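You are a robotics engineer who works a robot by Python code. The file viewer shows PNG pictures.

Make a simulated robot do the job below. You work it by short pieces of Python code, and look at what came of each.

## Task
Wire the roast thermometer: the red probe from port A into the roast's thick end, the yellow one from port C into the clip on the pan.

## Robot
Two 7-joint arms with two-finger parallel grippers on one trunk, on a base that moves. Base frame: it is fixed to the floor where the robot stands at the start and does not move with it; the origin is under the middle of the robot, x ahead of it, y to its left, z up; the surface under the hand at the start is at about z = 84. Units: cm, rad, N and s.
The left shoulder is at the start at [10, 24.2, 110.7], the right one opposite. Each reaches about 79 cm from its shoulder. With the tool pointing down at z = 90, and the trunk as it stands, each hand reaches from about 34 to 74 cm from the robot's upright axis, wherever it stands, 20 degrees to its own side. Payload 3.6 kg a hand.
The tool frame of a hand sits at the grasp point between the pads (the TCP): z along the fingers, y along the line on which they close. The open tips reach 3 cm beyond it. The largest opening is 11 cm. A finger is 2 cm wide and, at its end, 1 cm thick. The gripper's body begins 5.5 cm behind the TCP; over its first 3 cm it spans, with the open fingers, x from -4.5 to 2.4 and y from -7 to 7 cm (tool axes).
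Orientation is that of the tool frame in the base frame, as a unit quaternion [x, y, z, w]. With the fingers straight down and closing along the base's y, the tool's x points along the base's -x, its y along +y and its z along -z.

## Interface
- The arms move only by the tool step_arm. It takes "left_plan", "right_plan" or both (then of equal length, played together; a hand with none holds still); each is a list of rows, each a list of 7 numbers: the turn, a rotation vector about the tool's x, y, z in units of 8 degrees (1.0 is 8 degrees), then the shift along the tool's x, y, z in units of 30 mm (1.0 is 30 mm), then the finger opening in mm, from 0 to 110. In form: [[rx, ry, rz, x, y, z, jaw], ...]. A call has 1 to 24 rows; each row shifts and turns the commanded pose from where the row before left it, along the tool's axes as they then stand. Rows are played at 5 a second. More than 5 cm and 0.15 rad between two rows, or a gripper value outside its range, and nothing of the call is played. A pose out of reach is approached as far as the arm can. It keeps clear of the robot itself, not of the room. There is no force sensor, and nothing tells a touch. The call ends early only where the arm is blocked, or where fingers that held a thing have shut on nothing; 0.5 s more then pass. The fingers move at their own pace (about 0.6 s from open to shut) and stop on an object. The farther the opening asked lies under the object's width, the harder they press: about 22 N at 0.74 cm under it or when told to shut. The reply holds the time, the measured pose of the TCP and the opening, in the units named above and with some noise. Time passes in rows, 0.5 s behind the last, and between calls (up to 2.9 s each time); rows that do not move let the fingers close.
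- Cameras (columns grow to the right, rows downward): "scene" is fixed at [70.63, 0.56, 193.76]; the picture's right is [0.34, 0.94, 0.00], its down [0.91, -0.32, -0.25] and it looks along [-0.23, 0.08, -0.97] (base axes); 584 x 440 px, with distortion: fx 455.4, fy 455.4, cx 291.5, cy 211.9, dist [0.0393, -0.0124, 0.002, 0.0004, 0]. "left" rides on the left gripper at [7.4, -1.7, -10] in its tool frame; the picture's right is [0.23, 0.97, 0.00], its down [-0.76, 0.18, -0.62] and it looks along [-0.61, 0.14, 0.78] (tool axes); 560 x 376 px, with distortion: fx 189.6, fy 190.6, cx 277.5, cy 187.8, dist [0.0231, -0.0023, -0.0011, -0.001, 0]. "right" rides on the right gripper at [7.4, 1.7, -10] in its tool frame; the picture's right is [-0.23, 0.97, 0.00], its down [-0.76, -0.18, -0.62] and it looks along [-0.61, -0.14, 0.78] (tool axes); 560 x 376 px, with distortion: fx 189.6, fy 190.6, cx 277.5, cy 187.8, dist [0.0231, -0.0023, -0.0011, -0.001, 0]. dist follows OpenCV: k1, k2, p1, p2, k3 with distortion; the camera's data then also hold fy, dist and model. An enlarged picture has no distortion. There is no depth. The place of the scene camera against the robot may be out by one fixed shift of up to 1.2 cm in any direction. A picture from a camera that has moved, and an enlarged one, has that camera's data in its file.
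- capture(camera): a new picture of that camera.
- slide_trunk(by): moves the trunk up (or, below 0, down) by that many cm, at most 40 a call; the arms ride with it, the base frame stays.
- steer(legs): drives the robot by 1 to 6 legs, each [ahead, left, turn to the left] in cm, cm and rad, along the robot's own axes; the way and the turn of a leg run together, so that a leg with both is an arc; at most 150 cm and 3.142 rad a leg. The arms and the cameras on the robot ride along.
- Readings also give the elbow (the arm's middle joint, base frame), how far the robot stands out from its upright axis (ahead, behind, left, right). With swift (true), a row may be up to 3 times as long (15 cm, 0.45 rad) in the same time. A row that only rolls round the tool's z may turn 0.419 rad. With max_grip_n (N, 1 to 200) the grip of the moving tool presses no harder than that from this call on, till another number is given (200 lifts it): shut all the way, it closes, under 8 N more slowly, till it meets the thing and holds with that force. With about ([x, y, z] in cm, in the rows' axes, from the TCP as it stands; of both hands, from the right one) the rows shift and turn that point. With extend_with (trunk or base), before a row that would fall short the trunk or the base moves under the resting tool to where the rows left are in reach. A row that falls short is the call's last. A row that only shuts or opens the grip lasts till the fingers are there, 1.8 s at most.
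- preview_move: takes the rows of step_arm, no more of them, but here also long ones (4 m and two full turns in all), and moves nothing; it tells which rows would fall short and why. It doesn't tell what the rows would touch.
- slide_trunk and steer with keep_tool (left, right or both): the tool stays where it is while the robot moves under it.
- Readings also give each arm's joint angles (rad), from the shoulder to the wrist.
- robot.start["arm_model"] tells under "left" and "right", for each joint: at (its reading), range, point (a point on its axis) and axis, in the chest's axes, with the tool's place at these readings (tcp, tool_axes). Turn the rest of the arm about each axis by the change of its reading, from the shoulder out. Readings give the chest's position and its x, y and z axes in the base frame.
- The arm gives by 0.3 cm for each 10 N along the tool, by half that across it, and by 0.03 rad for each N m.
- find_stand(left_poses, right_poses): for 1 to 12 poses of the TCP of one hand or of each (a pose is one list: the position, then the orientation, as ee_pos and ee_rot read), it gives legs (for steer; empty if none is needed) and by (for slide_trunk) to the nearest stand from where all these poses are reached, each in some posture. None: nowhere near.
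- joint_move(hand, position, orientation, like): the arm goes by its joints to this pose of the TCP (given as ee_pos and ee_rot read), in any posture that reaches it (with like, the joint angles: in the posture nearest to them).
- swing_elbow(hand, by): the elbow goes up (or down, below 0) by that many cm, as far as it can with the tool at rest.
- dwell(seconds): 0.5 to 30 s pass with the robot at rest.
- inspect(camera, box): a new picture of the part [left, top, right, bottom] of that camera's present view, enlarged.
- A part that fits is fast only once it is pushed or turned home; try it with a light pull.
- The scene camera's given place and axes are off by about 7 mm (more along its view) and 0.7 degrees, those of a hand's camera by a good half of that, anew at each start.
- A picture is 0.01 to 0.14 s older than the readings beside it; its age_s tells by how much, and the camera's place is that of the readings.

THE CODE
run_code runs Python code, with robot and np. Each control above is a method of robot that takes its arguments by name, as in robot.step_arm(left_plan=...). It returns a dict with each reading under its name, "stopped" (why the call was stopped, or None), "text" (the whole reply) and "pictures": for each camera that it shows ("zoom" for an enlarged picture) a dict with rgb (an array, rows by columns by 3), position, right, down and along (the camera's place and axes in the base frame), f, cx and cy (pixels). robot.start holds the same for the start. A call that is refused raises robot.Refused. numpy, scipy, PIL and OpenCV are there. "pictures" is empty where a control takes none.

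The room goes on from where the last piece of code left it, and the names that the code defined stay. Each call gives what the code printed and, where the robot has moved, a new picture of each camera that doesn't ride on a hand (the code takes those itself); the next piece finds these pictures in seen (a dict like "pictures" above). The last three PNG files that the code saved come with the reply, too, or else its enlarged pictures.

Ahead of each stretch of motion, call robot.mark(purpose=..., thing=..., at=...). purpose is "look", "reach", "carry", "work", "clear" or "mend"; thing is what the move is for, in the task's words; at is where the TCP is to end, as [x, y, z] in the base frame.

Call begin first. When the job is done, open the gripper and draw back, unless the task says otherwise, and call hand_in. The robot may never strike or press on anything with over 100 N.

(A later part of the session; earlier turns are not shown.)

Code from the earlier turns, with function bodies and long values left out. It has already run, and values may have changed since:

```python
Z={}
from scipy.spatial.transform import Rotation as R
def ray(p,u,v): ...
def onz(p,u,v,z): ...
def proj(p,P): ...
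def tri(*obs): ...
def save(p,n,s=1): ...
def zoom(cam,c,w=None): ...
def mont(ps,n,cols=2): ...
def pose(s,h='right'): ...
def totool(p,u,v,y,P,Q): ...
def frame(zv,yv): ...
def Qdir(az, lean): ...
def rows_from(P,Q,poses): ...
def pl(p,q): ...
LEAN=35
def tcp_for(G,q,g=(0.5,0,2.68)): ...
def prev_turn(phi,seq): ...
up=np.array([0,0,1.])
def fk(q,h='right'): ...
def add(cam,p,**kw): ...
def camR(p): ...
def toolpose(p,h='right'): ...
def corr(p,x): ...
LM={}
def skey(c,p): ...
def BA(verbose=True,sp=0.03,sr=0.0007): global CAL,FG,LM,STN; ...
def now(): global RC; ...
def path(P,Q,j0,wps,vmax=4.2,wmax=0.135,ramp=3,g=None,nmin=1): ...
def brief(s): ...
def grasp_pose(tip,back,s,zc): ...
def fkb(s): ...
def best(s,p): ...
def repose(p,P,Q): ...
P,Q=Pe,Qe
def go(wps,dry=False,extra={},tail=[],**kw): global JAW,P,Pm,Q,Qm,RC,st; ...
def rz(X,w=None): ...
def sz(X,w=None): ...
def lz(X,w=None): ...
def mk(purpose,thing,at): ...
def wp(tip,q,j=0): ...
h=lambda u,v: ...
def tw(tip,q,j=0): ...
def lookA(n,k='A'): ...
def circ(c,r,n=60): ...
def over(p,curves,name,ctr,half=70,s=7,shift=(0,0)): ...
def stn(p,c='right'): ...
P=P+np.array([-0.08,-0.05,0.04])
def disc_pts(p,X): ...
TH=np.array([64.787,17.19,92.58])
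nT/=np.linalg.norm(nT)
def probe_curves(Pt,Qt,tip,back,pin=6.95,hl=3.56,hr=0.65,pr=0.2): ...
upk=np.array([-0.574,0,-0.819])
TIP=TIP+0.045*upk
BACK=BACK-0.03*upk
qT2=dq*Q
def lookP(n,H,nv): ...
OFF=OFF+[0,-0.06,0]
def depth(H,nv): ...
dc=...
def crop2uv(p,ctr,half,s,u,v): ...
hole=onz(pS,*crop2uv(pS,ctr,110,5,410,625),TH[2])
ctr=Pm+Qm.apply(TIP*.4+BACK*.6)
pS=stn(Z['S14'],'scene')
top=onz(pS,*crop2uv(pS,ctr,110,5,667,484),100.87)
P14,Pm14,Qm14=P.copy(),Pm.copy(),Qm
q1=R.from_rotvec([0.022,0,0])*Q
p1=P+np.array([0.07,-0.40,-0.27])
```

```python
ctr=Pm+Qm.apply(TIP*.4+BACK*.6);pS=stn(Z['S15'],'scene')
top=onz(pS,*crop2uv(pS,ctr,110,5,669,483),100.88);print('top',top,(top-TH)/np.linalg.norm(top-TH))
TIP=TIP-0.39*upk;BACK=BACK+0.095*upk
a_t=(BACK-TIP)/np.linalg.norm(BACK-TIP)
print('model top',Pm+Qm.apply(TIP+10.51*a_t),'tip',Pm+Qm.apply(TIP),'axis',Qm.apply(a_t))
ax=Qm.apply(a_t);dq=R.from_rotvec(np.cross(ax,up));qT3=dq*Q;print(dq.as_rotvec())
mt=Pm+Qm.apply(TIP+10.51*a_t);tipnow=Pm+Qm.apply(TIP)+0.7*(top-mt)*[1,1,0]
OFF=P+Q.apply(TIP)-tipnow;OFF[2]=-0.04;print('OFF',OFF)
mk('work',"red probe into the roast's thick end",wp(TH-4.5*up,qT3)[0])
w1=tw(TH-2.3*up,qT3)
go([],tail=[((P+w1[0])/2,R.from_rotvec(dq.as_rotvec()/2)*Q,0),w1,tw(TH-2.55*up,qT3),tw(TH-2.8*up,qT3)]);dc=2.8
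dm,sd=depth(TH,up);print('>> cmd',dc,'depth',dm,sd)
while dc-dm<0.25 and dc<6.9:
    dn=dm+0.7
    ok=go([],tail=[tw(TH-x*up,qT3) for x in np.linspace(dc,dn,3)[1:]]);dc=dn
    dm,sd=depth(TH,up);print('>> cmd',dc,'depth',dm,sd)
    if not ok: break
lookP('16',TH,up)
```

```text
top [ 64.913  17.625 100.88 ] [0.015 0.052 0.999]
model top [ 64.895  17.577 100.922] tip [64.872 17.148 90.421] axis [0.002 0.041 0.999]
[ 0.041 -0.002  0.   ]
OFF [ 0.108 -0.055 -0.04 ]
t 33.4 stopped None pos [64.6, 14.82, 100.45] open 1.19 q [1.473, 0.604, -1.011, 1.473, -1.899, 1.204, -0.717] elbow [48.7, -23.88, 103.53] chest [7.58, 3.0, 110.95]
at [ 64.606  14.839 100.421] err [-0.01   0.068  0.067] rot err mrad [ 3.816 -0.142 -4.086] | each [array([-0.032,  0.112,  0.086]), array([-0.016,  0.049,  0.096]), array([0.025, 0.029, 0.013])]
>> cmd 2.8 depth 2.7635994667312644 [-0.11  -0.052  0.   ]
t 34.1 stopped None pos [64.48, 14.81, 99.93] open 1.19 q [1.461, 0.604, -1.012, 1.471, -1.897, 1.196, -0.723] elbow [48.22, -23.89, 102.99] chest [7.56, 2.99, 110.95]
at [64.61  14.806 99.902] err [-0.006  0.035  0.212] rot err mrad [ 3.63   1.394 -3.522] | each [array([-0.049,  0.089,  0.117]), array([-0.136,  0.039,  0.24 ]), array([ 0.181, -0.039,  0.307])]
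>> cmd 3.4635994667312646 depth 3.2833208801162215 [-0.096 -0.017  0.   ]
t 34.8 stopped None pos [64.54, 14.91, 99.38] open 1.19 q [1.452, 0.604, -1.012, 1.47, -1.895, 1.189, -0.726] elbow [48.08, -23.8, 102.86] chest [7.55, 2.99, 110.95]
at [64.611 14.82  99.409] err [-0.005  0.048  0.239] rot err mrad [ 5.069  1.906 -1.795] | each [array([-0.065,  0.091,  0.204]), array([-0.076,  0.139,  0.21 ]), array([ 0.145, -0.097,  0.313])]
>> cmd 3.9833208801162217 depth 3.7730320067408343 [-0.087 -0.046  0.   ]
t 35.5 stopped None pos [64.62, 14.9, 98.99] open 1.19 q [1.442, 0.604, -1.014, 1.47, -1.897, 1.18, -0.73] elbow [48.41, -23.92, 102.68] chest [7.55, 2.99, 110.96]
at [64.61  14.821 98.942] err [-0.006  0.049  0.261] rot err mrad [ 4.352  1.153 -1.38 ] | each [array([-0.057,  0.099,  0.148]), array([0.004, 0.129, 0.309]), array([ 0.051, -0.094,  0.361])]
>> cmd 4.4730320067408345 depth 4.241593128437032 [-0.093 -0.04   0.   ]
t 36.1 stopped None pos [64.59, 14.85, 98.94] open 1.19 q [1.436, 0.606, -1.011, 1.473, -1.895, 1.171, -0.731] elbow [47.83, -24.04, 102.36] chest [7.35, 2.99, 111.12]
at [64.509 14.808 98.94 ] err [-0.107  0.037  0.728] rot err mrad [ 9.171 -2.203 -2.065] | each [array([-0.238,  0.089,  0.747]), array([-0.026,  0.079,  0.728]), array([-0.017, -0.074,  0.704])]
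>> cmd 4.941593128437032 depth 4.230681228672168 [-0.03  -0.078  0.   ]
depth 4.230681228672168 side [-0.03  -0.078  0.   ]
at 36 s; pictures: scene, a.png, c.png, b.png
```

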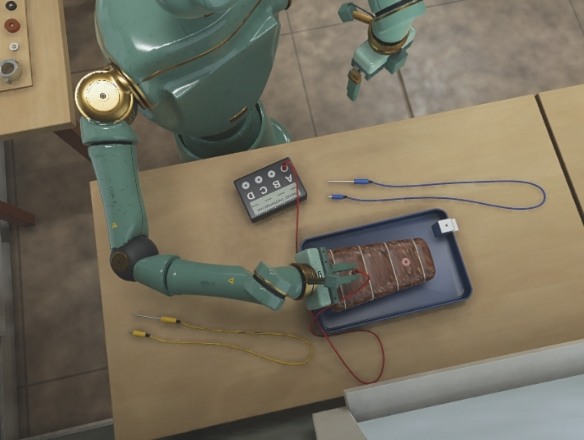

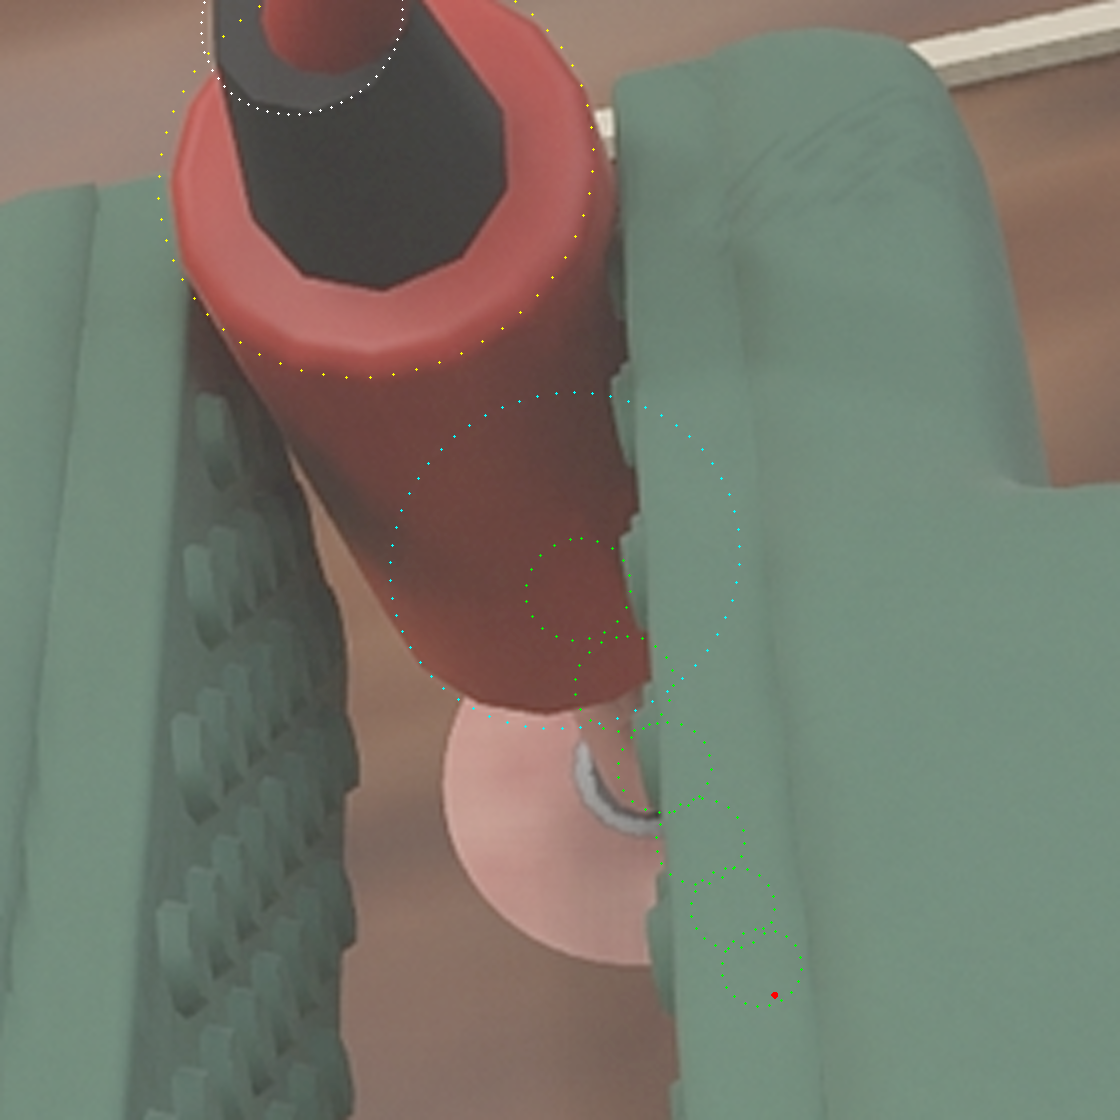

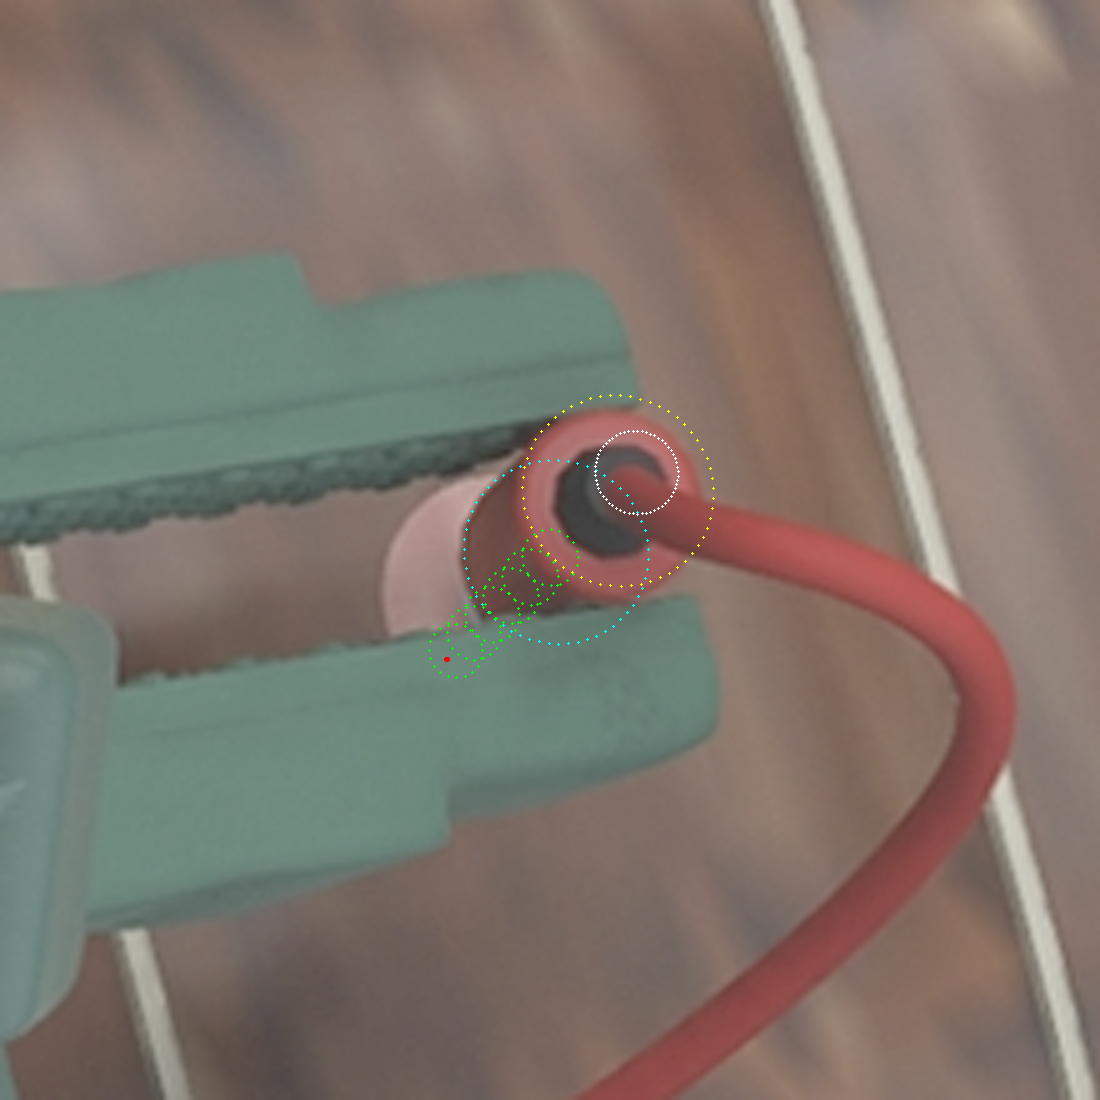

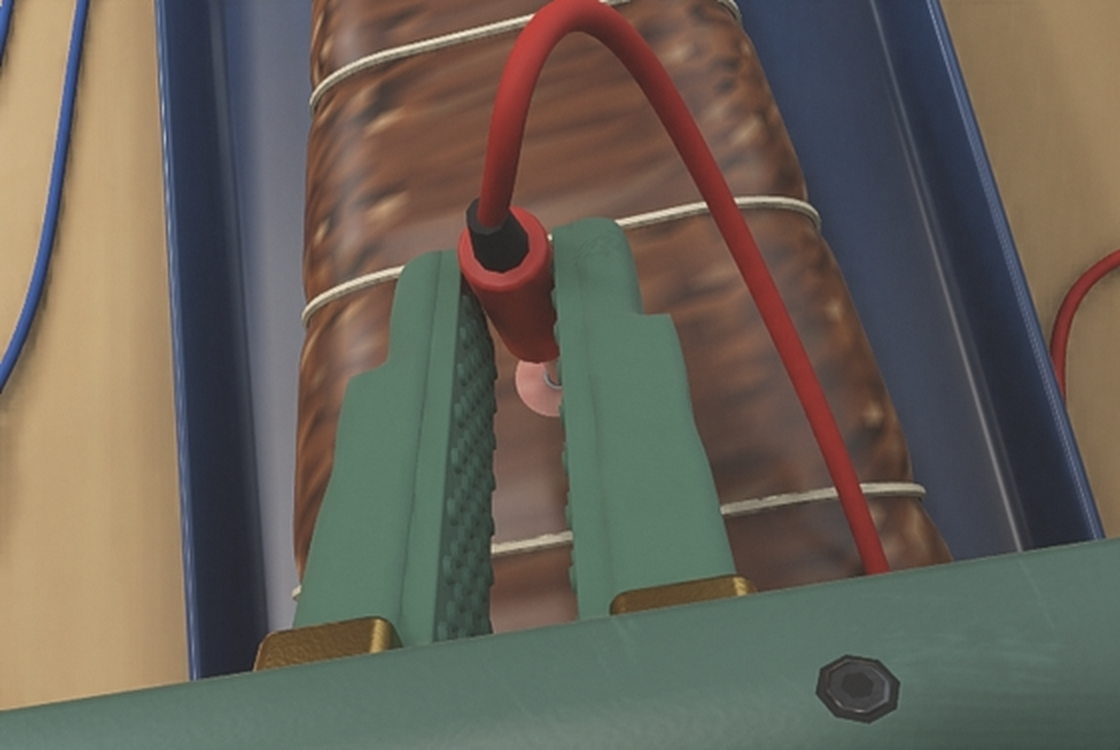

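```python
mk('work',"light pull on the red probe",wp(TH-4.05*up,qT3)[0])
go([],tail=[tw(TH-x*up,qT3) for x in (4.5,4.06)])
lookP('17',TH,up)
Z['Stips3']=zoom('scene',(170,335),110);save(Z['Stips3'],'c',2)
for k in ['ytip','yb','yptip','ypb']: print(k,proj(stn(Z['Stips3'],'scene'),LM[k])*2)
Z['Sloop']=zoom('scene',(330,330),170);save(Z['Sloop'],'b',2)
```

```text
t 36.8 stopped None pos [64.64, 14.94, 98.98] open 1.19 q [1.447, 0.604, -1.016, 1.471, -1.897, 1.185, -0.726] elbow [48.16, -24.08, 102.66] chest [7.6, 2.99, 111.01]
at [64.591 14.84  99.012] err [-0.025  0.068 -0.082] rot err mrad [ 0.504  3.804 -1.49 ] | each [array([-0.085,  0.111, -0.117]), array([ 0.024,  0.169, -0.114]), array([ 0.003, -0.088, -0.005])]
depth 4.181869635061261 side [-0.046 -0.018  0.   ]
ytip [177.222 219.767]
yb [697.207 301.699]
yptip [135.581 406.616]
ypb [370.68  445.043]
at 37 s; pictures: scene, a.png, c.png, b.png
```

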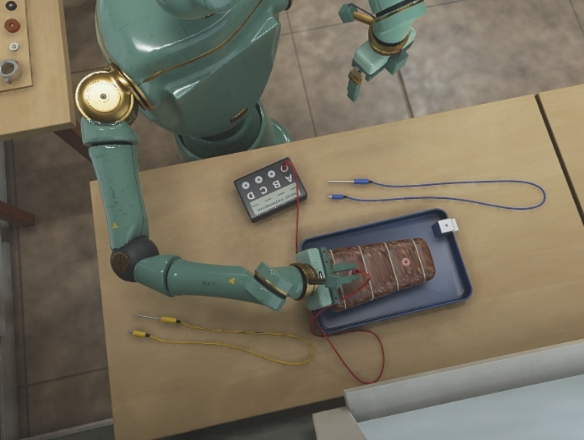

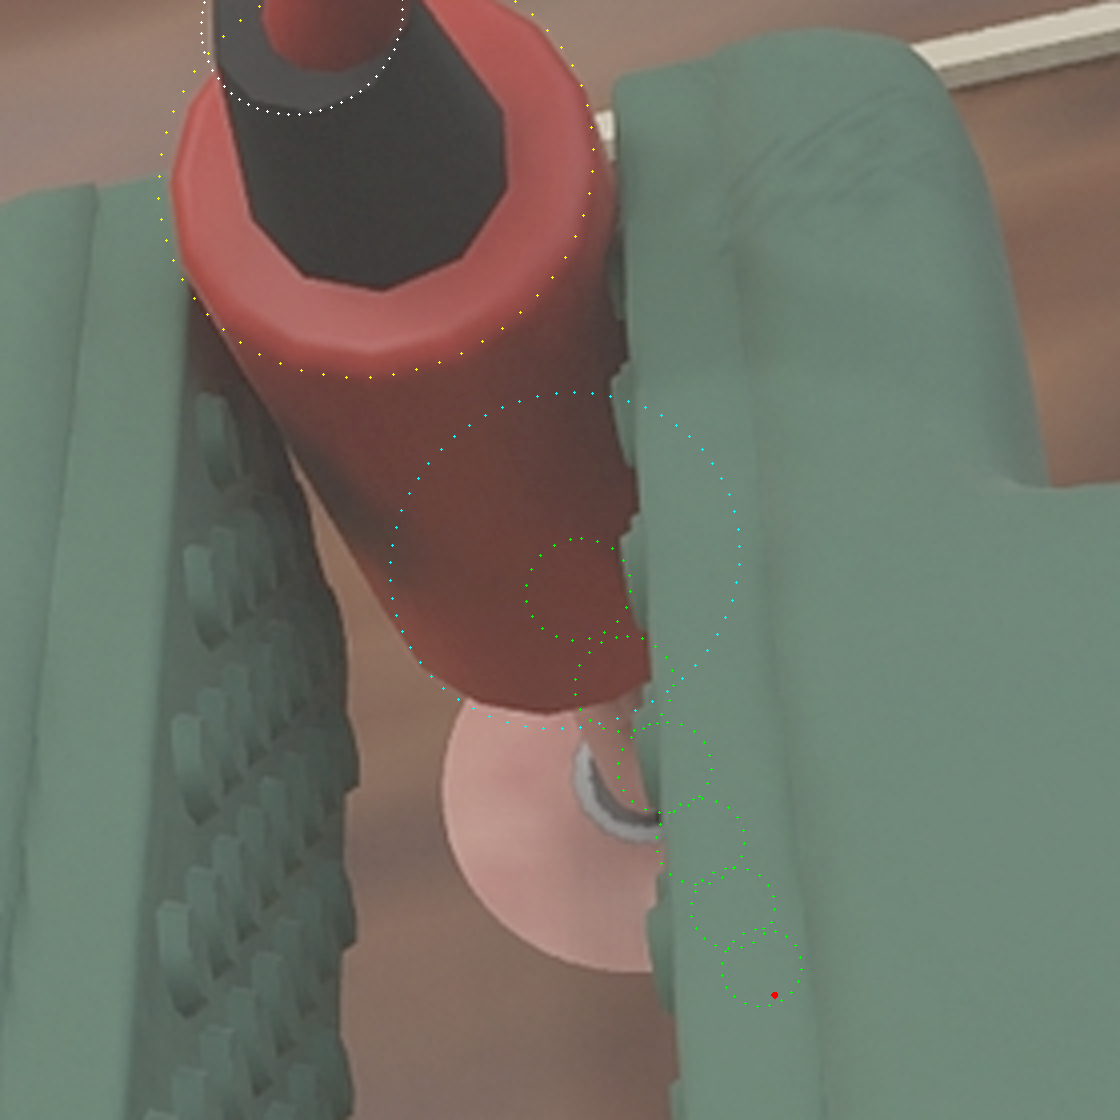

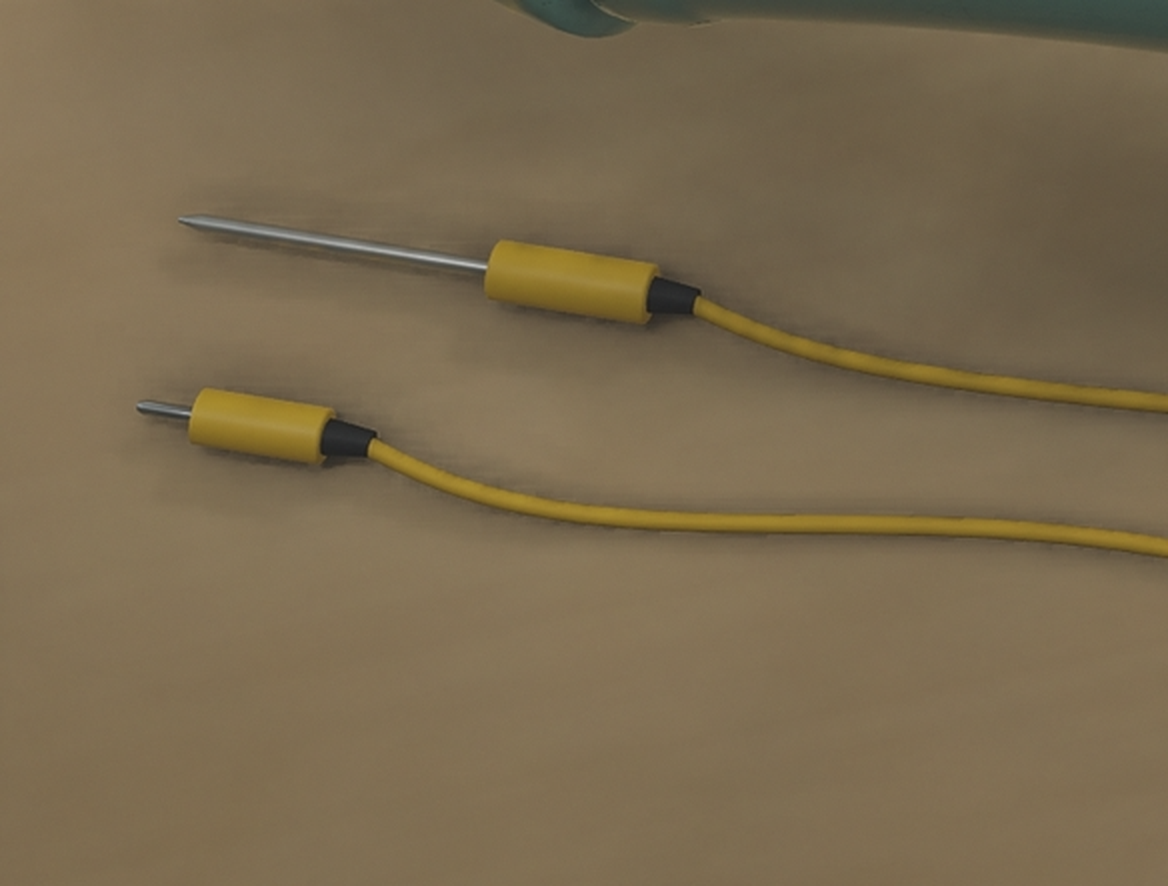

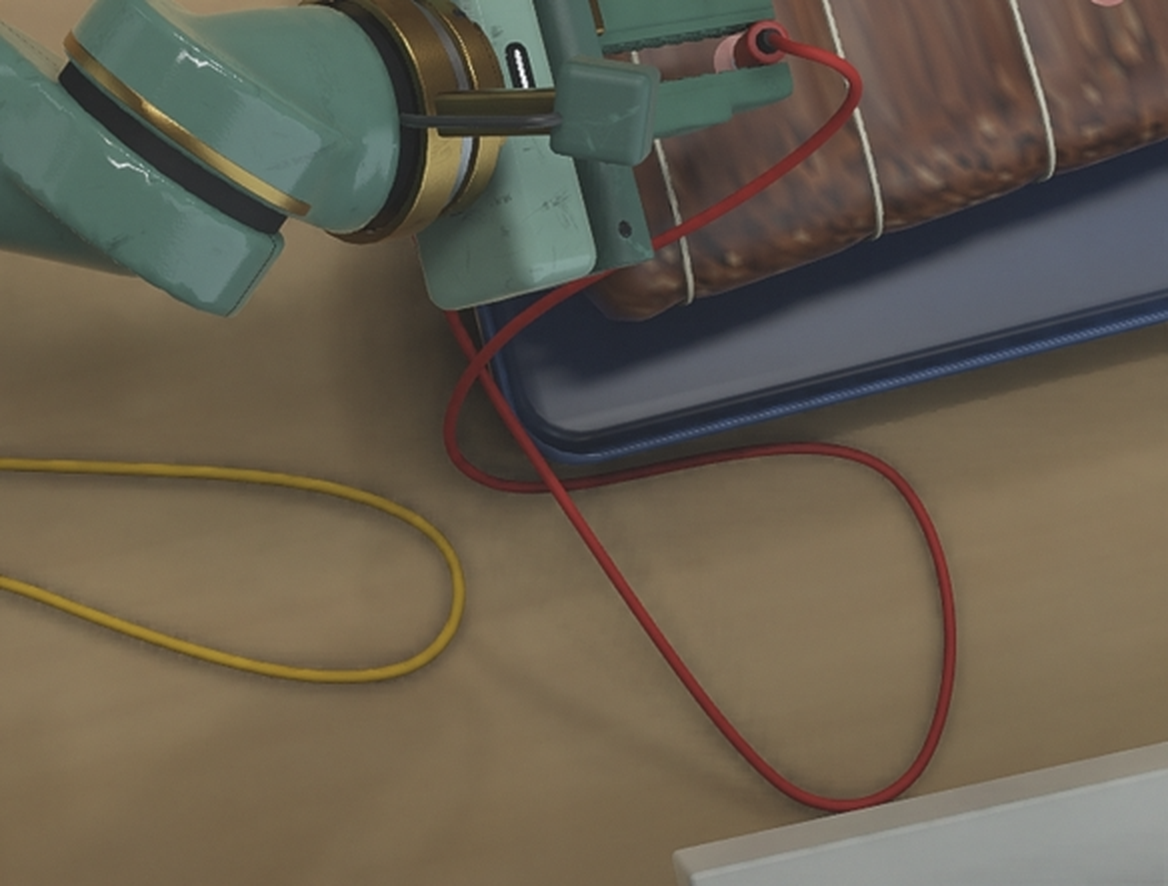

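```python
pg,qg=grasp_pose(LM['yptip'],LM['ypb'],1.35+2.2,84.22)
pre=pg+[0,0,4.0]
p0=P-np.array([0,0,0.12]);pb=p0+Q.apply([0,0,-4.0])+[0,0,0.8]
W=[(pb,Q,32),(np.array([62.5,-10,100.]),Qdir(74,8),33),(pre+[0,2,2.5],qg,34),(pre,qg,34)]
if go(W,dry=True):
    mk('clear',"red probe",pb)
    go([],tail=[(p0,Q,20),(p0,Q,30),(p0+(pb-p0)*0.35,Q,32),(pb,Q,32)])
    mk('reach',"yellow probe's plug",pre)
    go(W[1:],ramp=2)
    Z['R18']=rz(LM['yptip']*0.5+LM['ypb']*0.5);save(Z['R18'],'a',2)
    for k in ['yptip','ypb']: print(k,proj(stn(Z['R18']),LM[k])*2)
    Z['S18']=sz(TH+[0,0,3]);save(Z['S18'],'c',2)
    print([proj(stn(Z['S18'],'scene'),TH+[0,0,z])*2 for z in (0,2.75,6.3,7.3)])
```

```text
17 rows; every row is in reach
t 38.2 stopped None pos [64.31, 11.96, 102.02] open 3.3 q [1.482, 0.689, -0.99, 1.541, -1.861, 1.248, -0.731] elbow [47.98, -26.52, 104.37] chest [7.59, 2.98, 111.03]
at [ 64.265  11.823 102.103] err [-0.012  0.222 -0.087] rot err mrad [-0.148  2.557 -0.843] | each [array([-0.052,  0.219, -0.128]), array([ 0.033,  0.358, -0.17 ]), array([-0.004,  0.088,  0.05 ])]
t 41.6 stopped None pos [61.35, -30.76, 91.16] open 3.3 q [2.103, 1.065, -2.154, 1.457, -2.484, 2.36, -1.257] elbow [43.73, -37.04, 114.51] chest [7.48, 2.91, 111.2]
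at [ 61.387 -30.857  91.24 ] err [-0.089  0.015 -0.011] rot err mrad [-2.119  5.108 -3.213] | each [array([-0.182, -0.063, -0.016]), array([-0.126,  0.113, -0.091]), array([0.069, 0.019, 0.075])]
yptip [626.084 565.093]
ypb [471.127 116.268]
[array([563.478, 461.463]), array([582.969, 444.032]), array([609.771, 420.065]), array([617.68 , 412.992])]
at 42 s; pictures: scene, a.png, c.png
```

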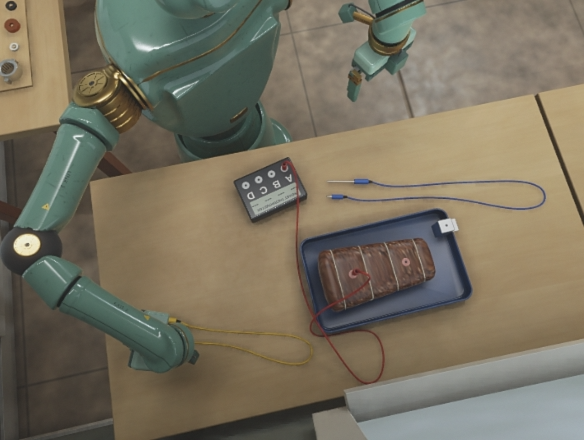

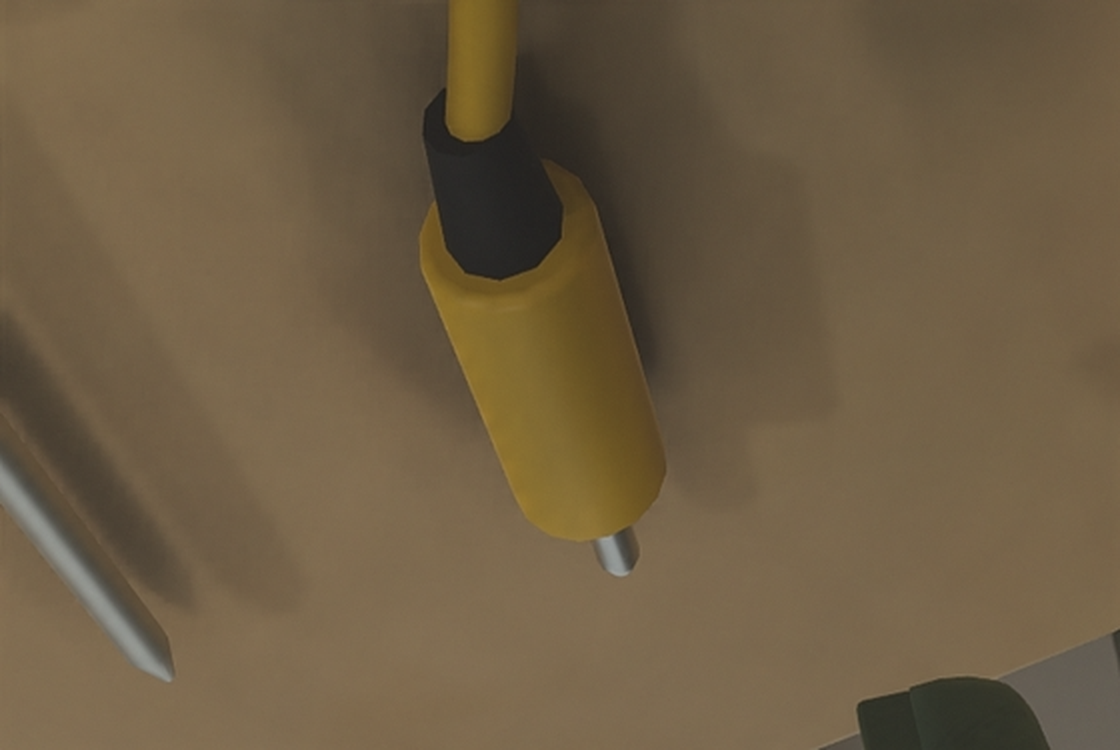

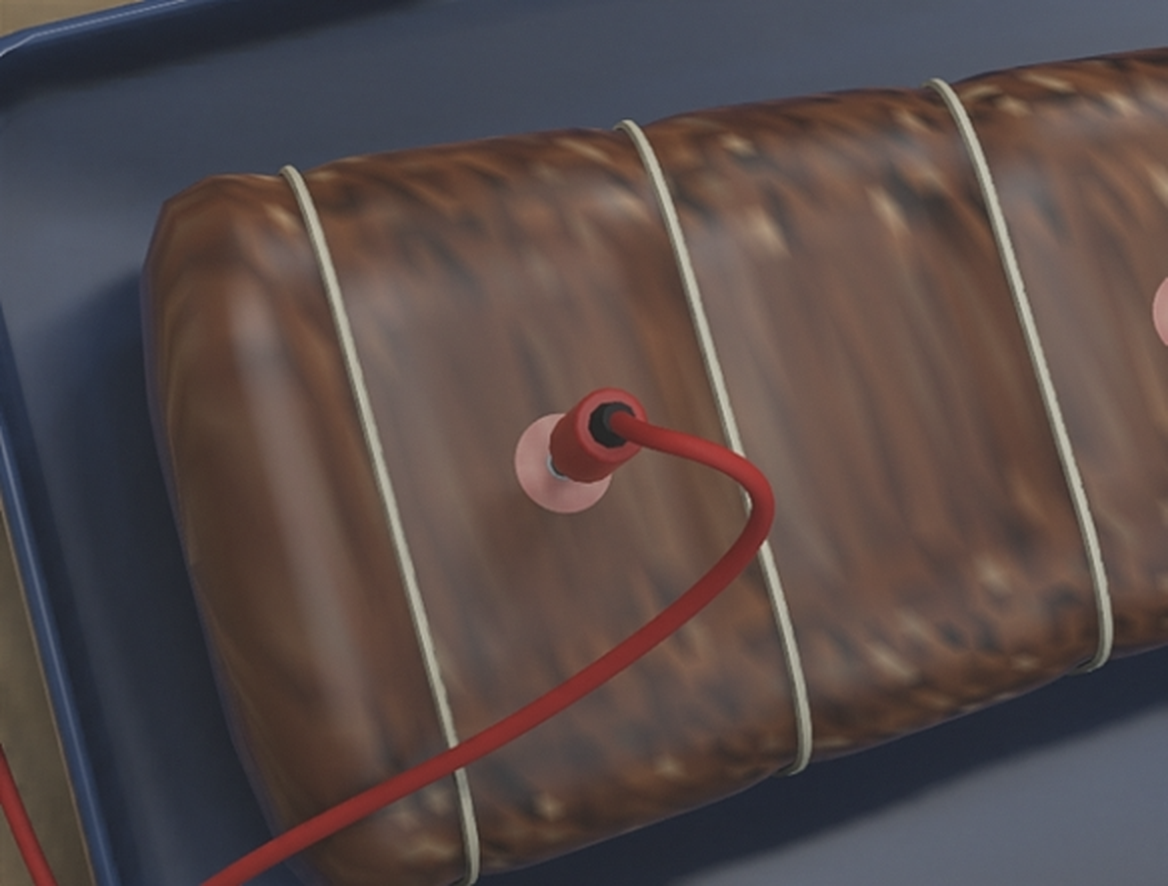

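```python
mk('reach',"yellow probe's plug",pg)
go([(pg,qg,26)],vmax=1.8,ramp=2,tail=[(pg,qg,0)])
TIP=Qm.inv().apply(LM['yptip']-Pm);BACK=Qm.inv().apply(LM['ypb']-Pm);print(TIP,BACK)
Z['R19']=rz((LM['yptip']+LM['ypb'])/2)
over(stn(Z['R19']),probe_curves(Pm,Qm,TIP,BACK,1.39,2.8,0.6,0.18),'a',Pm+Qm.apply(TIP*.4+BACK*.6),half=110,s=5)
print(Z['R19']['cx'],Z['R19']['cy'],Z['R3']['cx'],Z['R3']['cy']);save(Z['R19'],'b',2)
```

```text
t 43.2 stopped None pos [61.4, -30.76, 87.28] open 1.1 q [1.972, 1.056, -2.098, 1.433, -2.45, 2.253, -1.168] elbow [44.01, -36.55, 112.33] chest [7.46, 2.91, 111.21]
at [ 61.304 -30.846  87.34 ] err [-0.171  0.027  0.089] rot err mrad [-4.196  6.317 -2.646] | each [array([-0.264,  0.057,  0.041]), array([-0.076,  0.113,  0.029]), array([-0.147, -0.099,  0.212])]
[-2.09   0.184  4.644] [2.127 0.17  1.617]
255.7 350.2 261.9 338.4
at 43 s; pictures: scene, a.png, b.png
```

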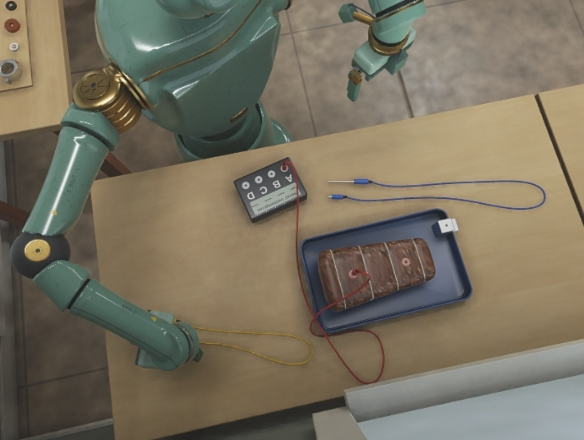

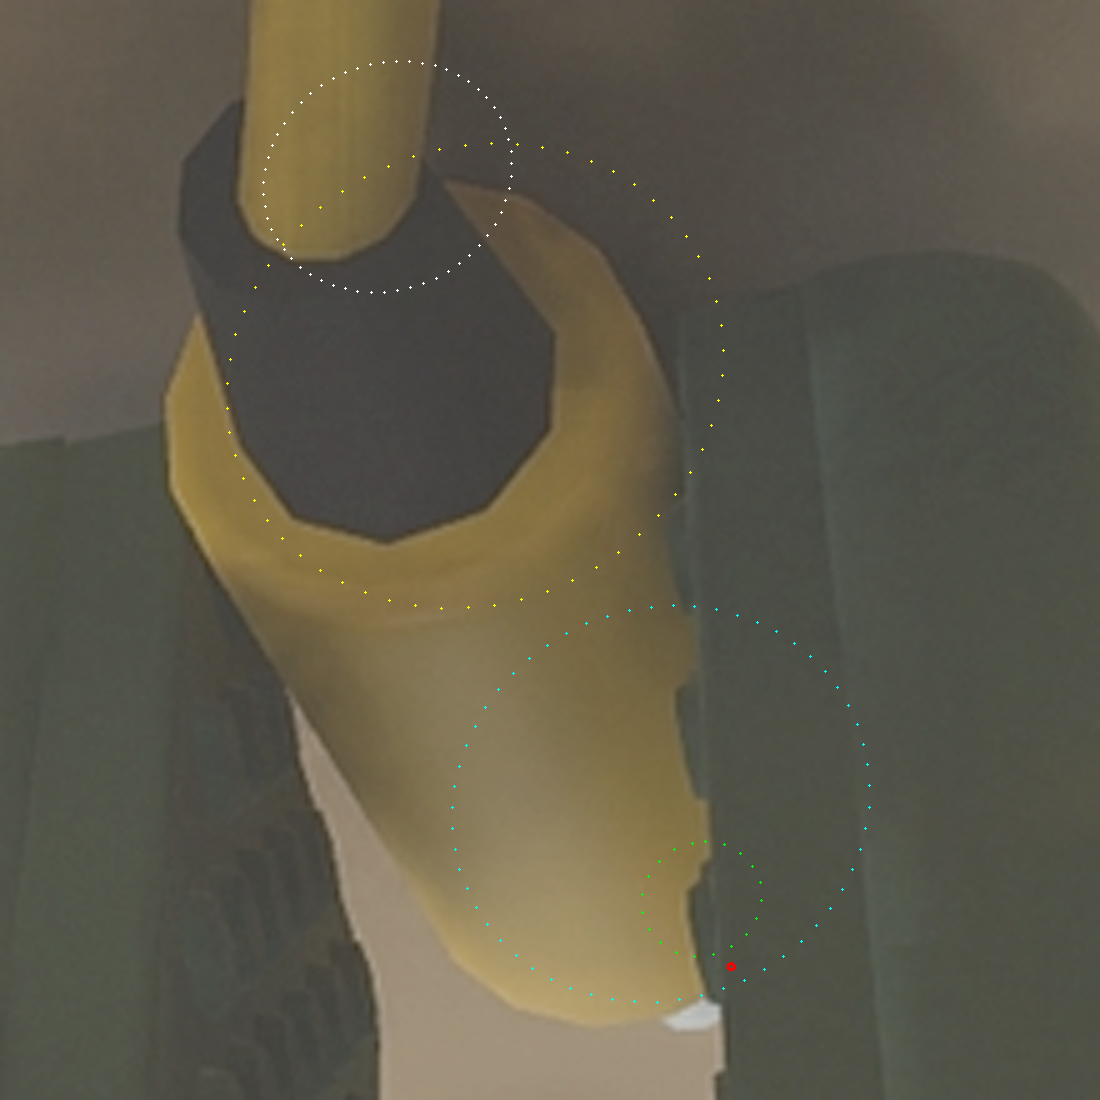

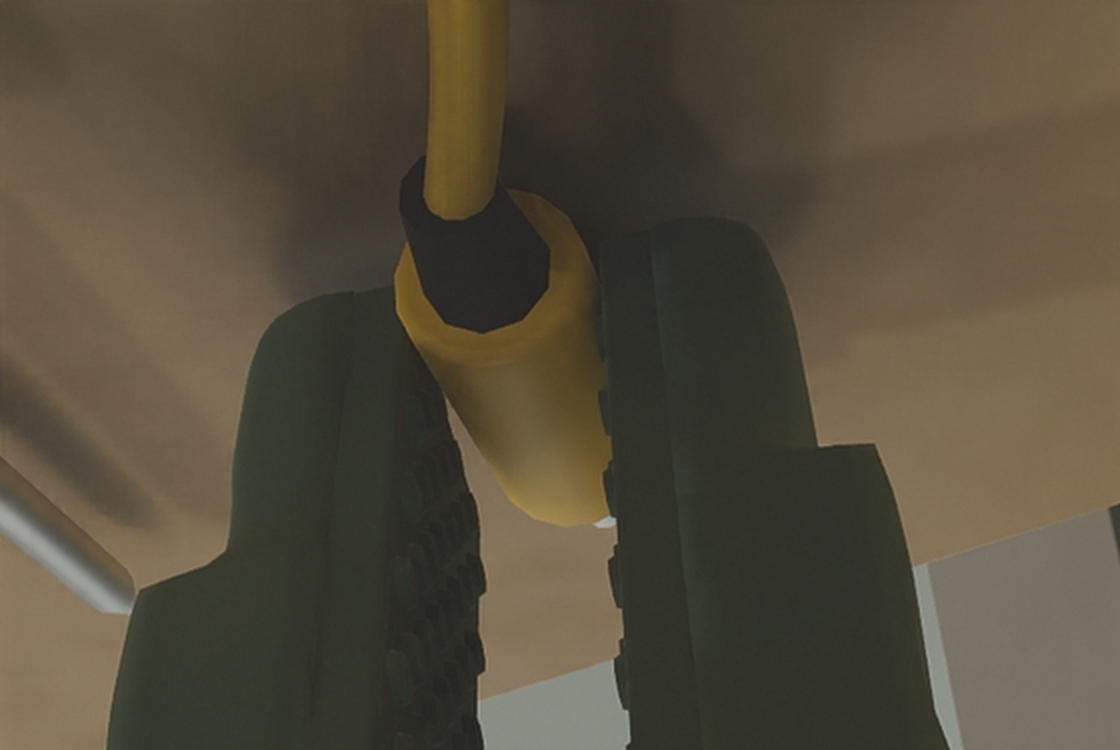

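```python
TIP=TIP+0.04*upk;BACK=BACK+0.01*upk;TIP[1]=0.02;BACK[1]=0.0
ax=Qdir(124,90-LEAN).apply(BACK-TIP);ax/=np.linalg.norm(ax);print(ax)
qC=R.from_rotvec(np.cross(ax,up))*Qdir(124,90-LEAN);C=LM['C']
W=[wp([58.5,-32,90],Qdir(64,-27)),wp([48,-13,94],Qdir(95,15)),wp(C+[1.5,-1.7,4.5],Qdir(121,52)),wp(C+[0.05,0.1,1.15],qC)]
if go(W,dry=True,g=TIP,vmax=3.6):
    mk('carry',"yellow probe's plug to port C",W[-1][0])
    go(W,g=TIP,vmax=3.6)
    Z['R20']=rz(C+[0,0,1],130);Z['L20']=zoom('left',(55,20));Z['S20']=sz(C+[0,0,2])
    save(Z['R20'],'a',2);save(Z['L20'],'b',2);save(Z['S20'],'c',2)
    for c,z in (('right','R20'),('left','L20'),('scene','S20')):
        print(z,[proj(stn(Z[z],c),X)*2 for X in (C,LM['B'],LM['D'],Pm+Qm.apply(TIP),Pm+Qm.apply(BACK))])
```

```text
[ 0.    -0.007  1.   ]
18 rows; every row is in reach
t 47.3 stopped None pos [37.27, 2.84, 93.73] open 1.09 q [1.641, 1.143, -1.618, 2.311, -1.244, 0.895, -1.196] elbow [42.55, -38.1, 107.93] chest [7.66, 2.97, 111.07]
at [37.231  2.889 93.763] err [-0.091  0.123 -0.097] rot err mrad [-3.432  0.96  -1.022] | each [array([-0.065,  0.179, -0.041]), array([-0.052,  0.073, -0.13 ]), array([-0.164,  0.099, -0.137])]
R20 [array([576.878, 401.009]), array([674.322, 135.139]), array([473.095, 685.795]), array([566.577, 352.264]), array([460.88 , 124.454])]
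L20 [array([ 524.631, -143.997]), array([918.234,  78.787]), array([  93.93 , -387.242]), array([ 455.086, -150.088]), array([-136.97 , -259.585])]
S20 [array([596.332, 479.586]), array([750.727, 411.154]), array([440.77 , 548.878]), array([601.698, 457.744]), array([582.35 , 370.701])]
at 47 s; pictures: scene, a.png, b.png, c.png
```

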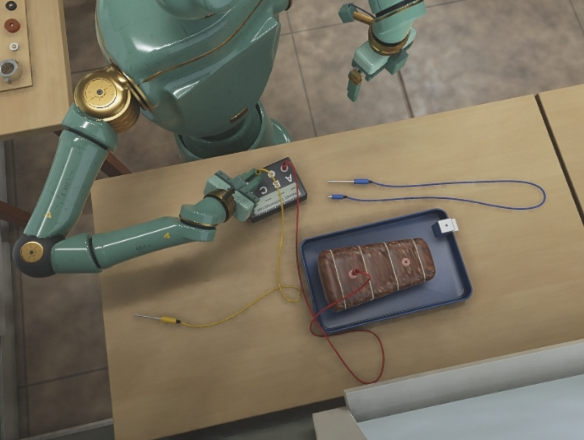

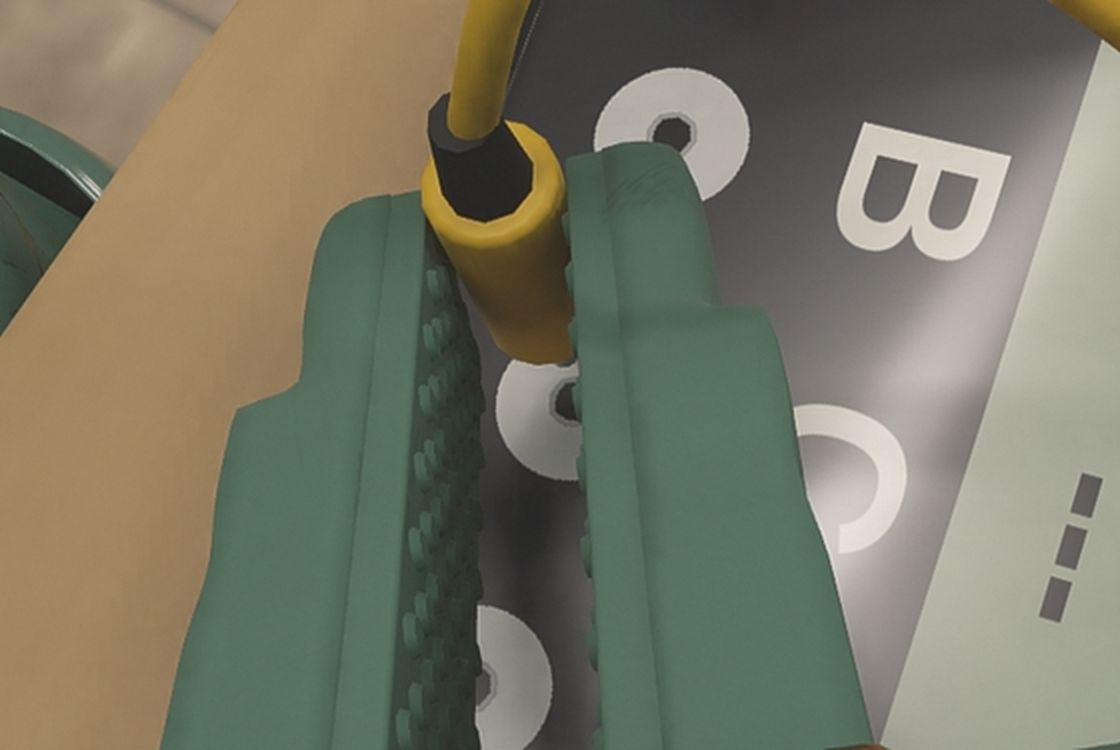

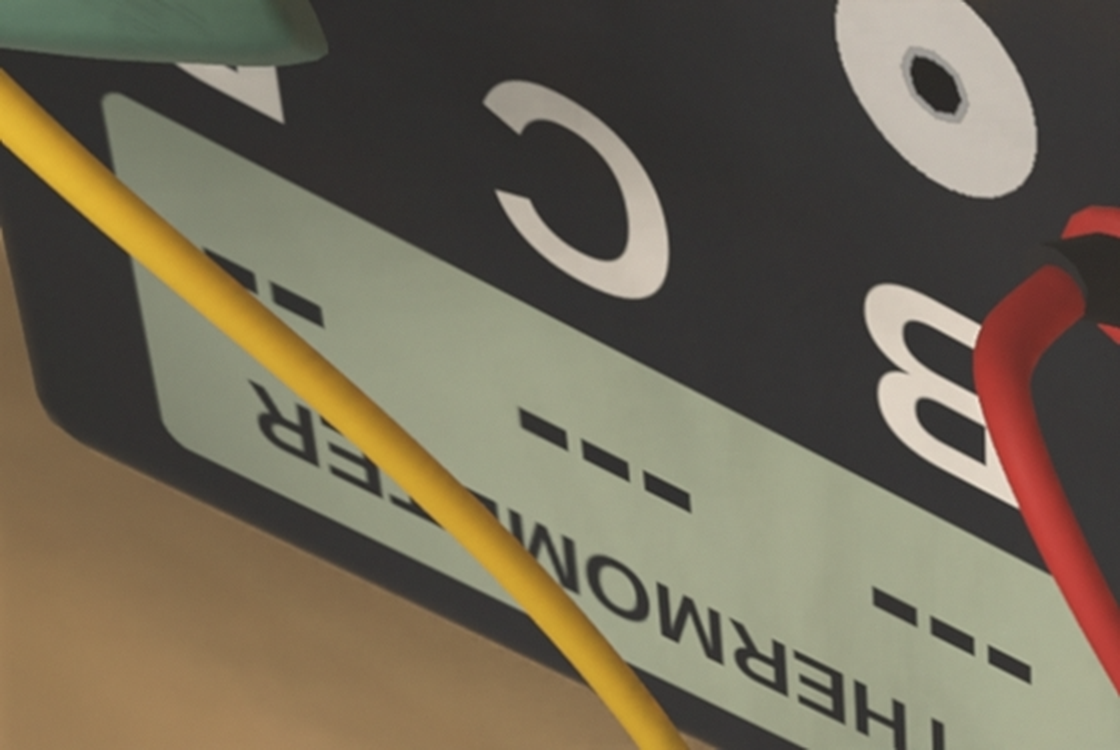

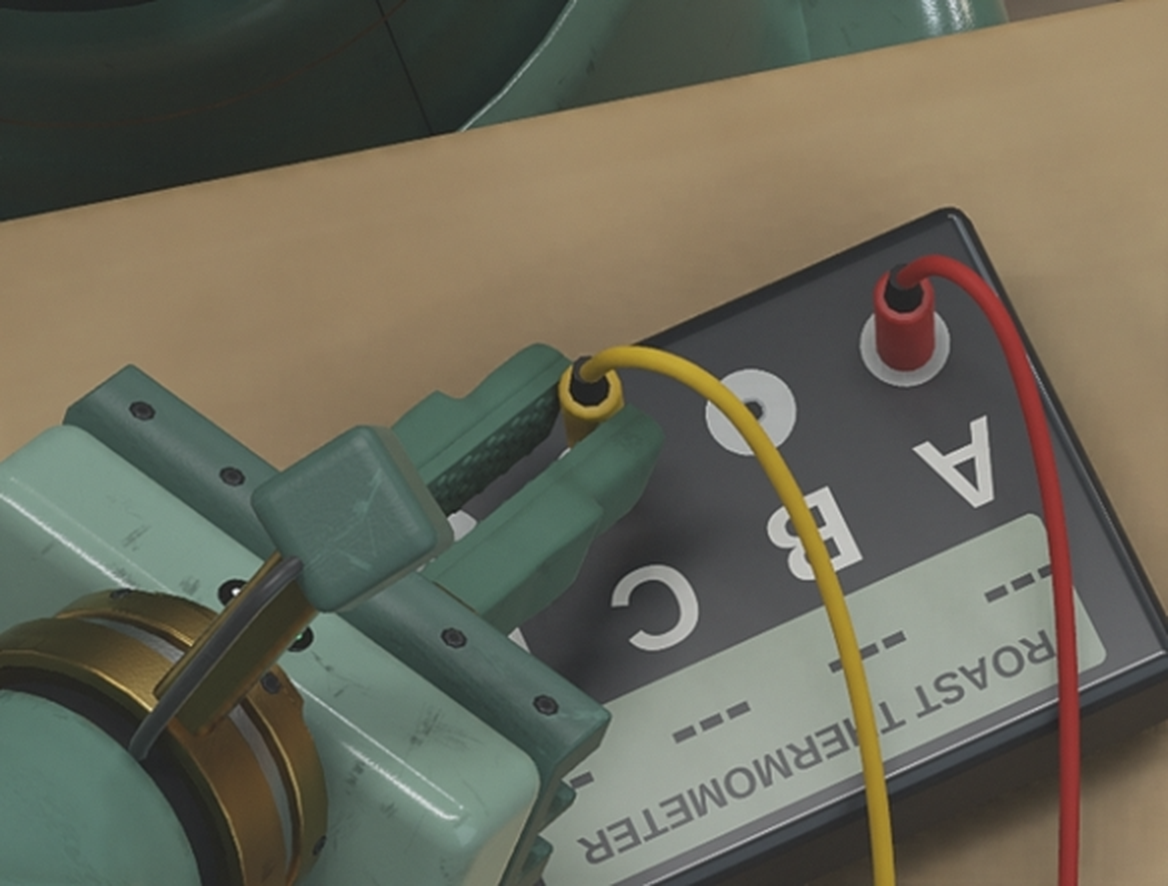

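```python
TIP=TIP+0.04*upk
pR=stn(Z['R20']);dd=np.mean([onz(pR,*h(*uv),C[2])-LM[k] for k,uv in dict(B=(672,135),C=(575,401),D=(472,686)).items()],axis=0);print(dd)
tipnow=Pm+Qm.apply(TIP)-dd;print(tipnow-C,Qm.apply(BACK-TIP))
print('back',tri((pR,*h(465,122)),(stn(Z['S20'],'scene'),*h(586,370))),Pm+Qm.apply(BACK))
OFF=P+Q.apply(TIP)-tipnow;print(OFF)
mk('work',"yellow probe's plug into port C",wp(C-[0,0,1.4],qC)[0])
go([],tail=[tw(C+[0,0,dz],qC) for dz in (0.7,0.3,-0.05,-0.4)])
def lookC(n):
    Z['R'+n]=rz(C+[0,0,1.5]);Z['S'+n]=sz(C+[0,0,2]);save(Z['S'+n],'c',2)
    cv=[(circ(C,0.91),(0,255,0)),(circ(C,0.6),(0,255,255)),(circ(C+[0,0,2.8],0.6),(255,0,255)),(circ(C+[0,0,3.8],0.28),(255,255,255))]
    over(stn(Z['R'+n]),cv,'b',C+[0,0,1.5],half=110,s=5);print(depth(C,up))
lookC('21')
```

```text
[-0.026 -0.004  0.001]
[0.006 0.18  1.046] [-0.017  0.051  5.191]
back (array([35.785,  5.069, 94.463]), [0.005, 0.005]) [35.816  5.001 94.557]
[ 0.067 -0.114  0.104]
t 48.3 stopped None pos [37.27, 2.78, 92.42] open 1.09 q [1.606, 1.147, -1.63, 2.3, -1.251, 0.88, -1.227] elbow [42.34, -38.72, 107.45] chest [7.64, 2.99, 111.07]
at [37.315  2.722 92.457] err [-0.002  0.136  0.042] rot err mrad [-1.766  2.595 -1.84 ] | each [array([-0.031,  0.12 ,  0.072]), array([-0.046,  0.194,  0.005]), array([0.081, 0.097, 0.04 ])]
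(0.25341442731854613, array([-0.058, -0.017,  0.   ]))
at 48 s; pictures: scene, c.png, b.png
```

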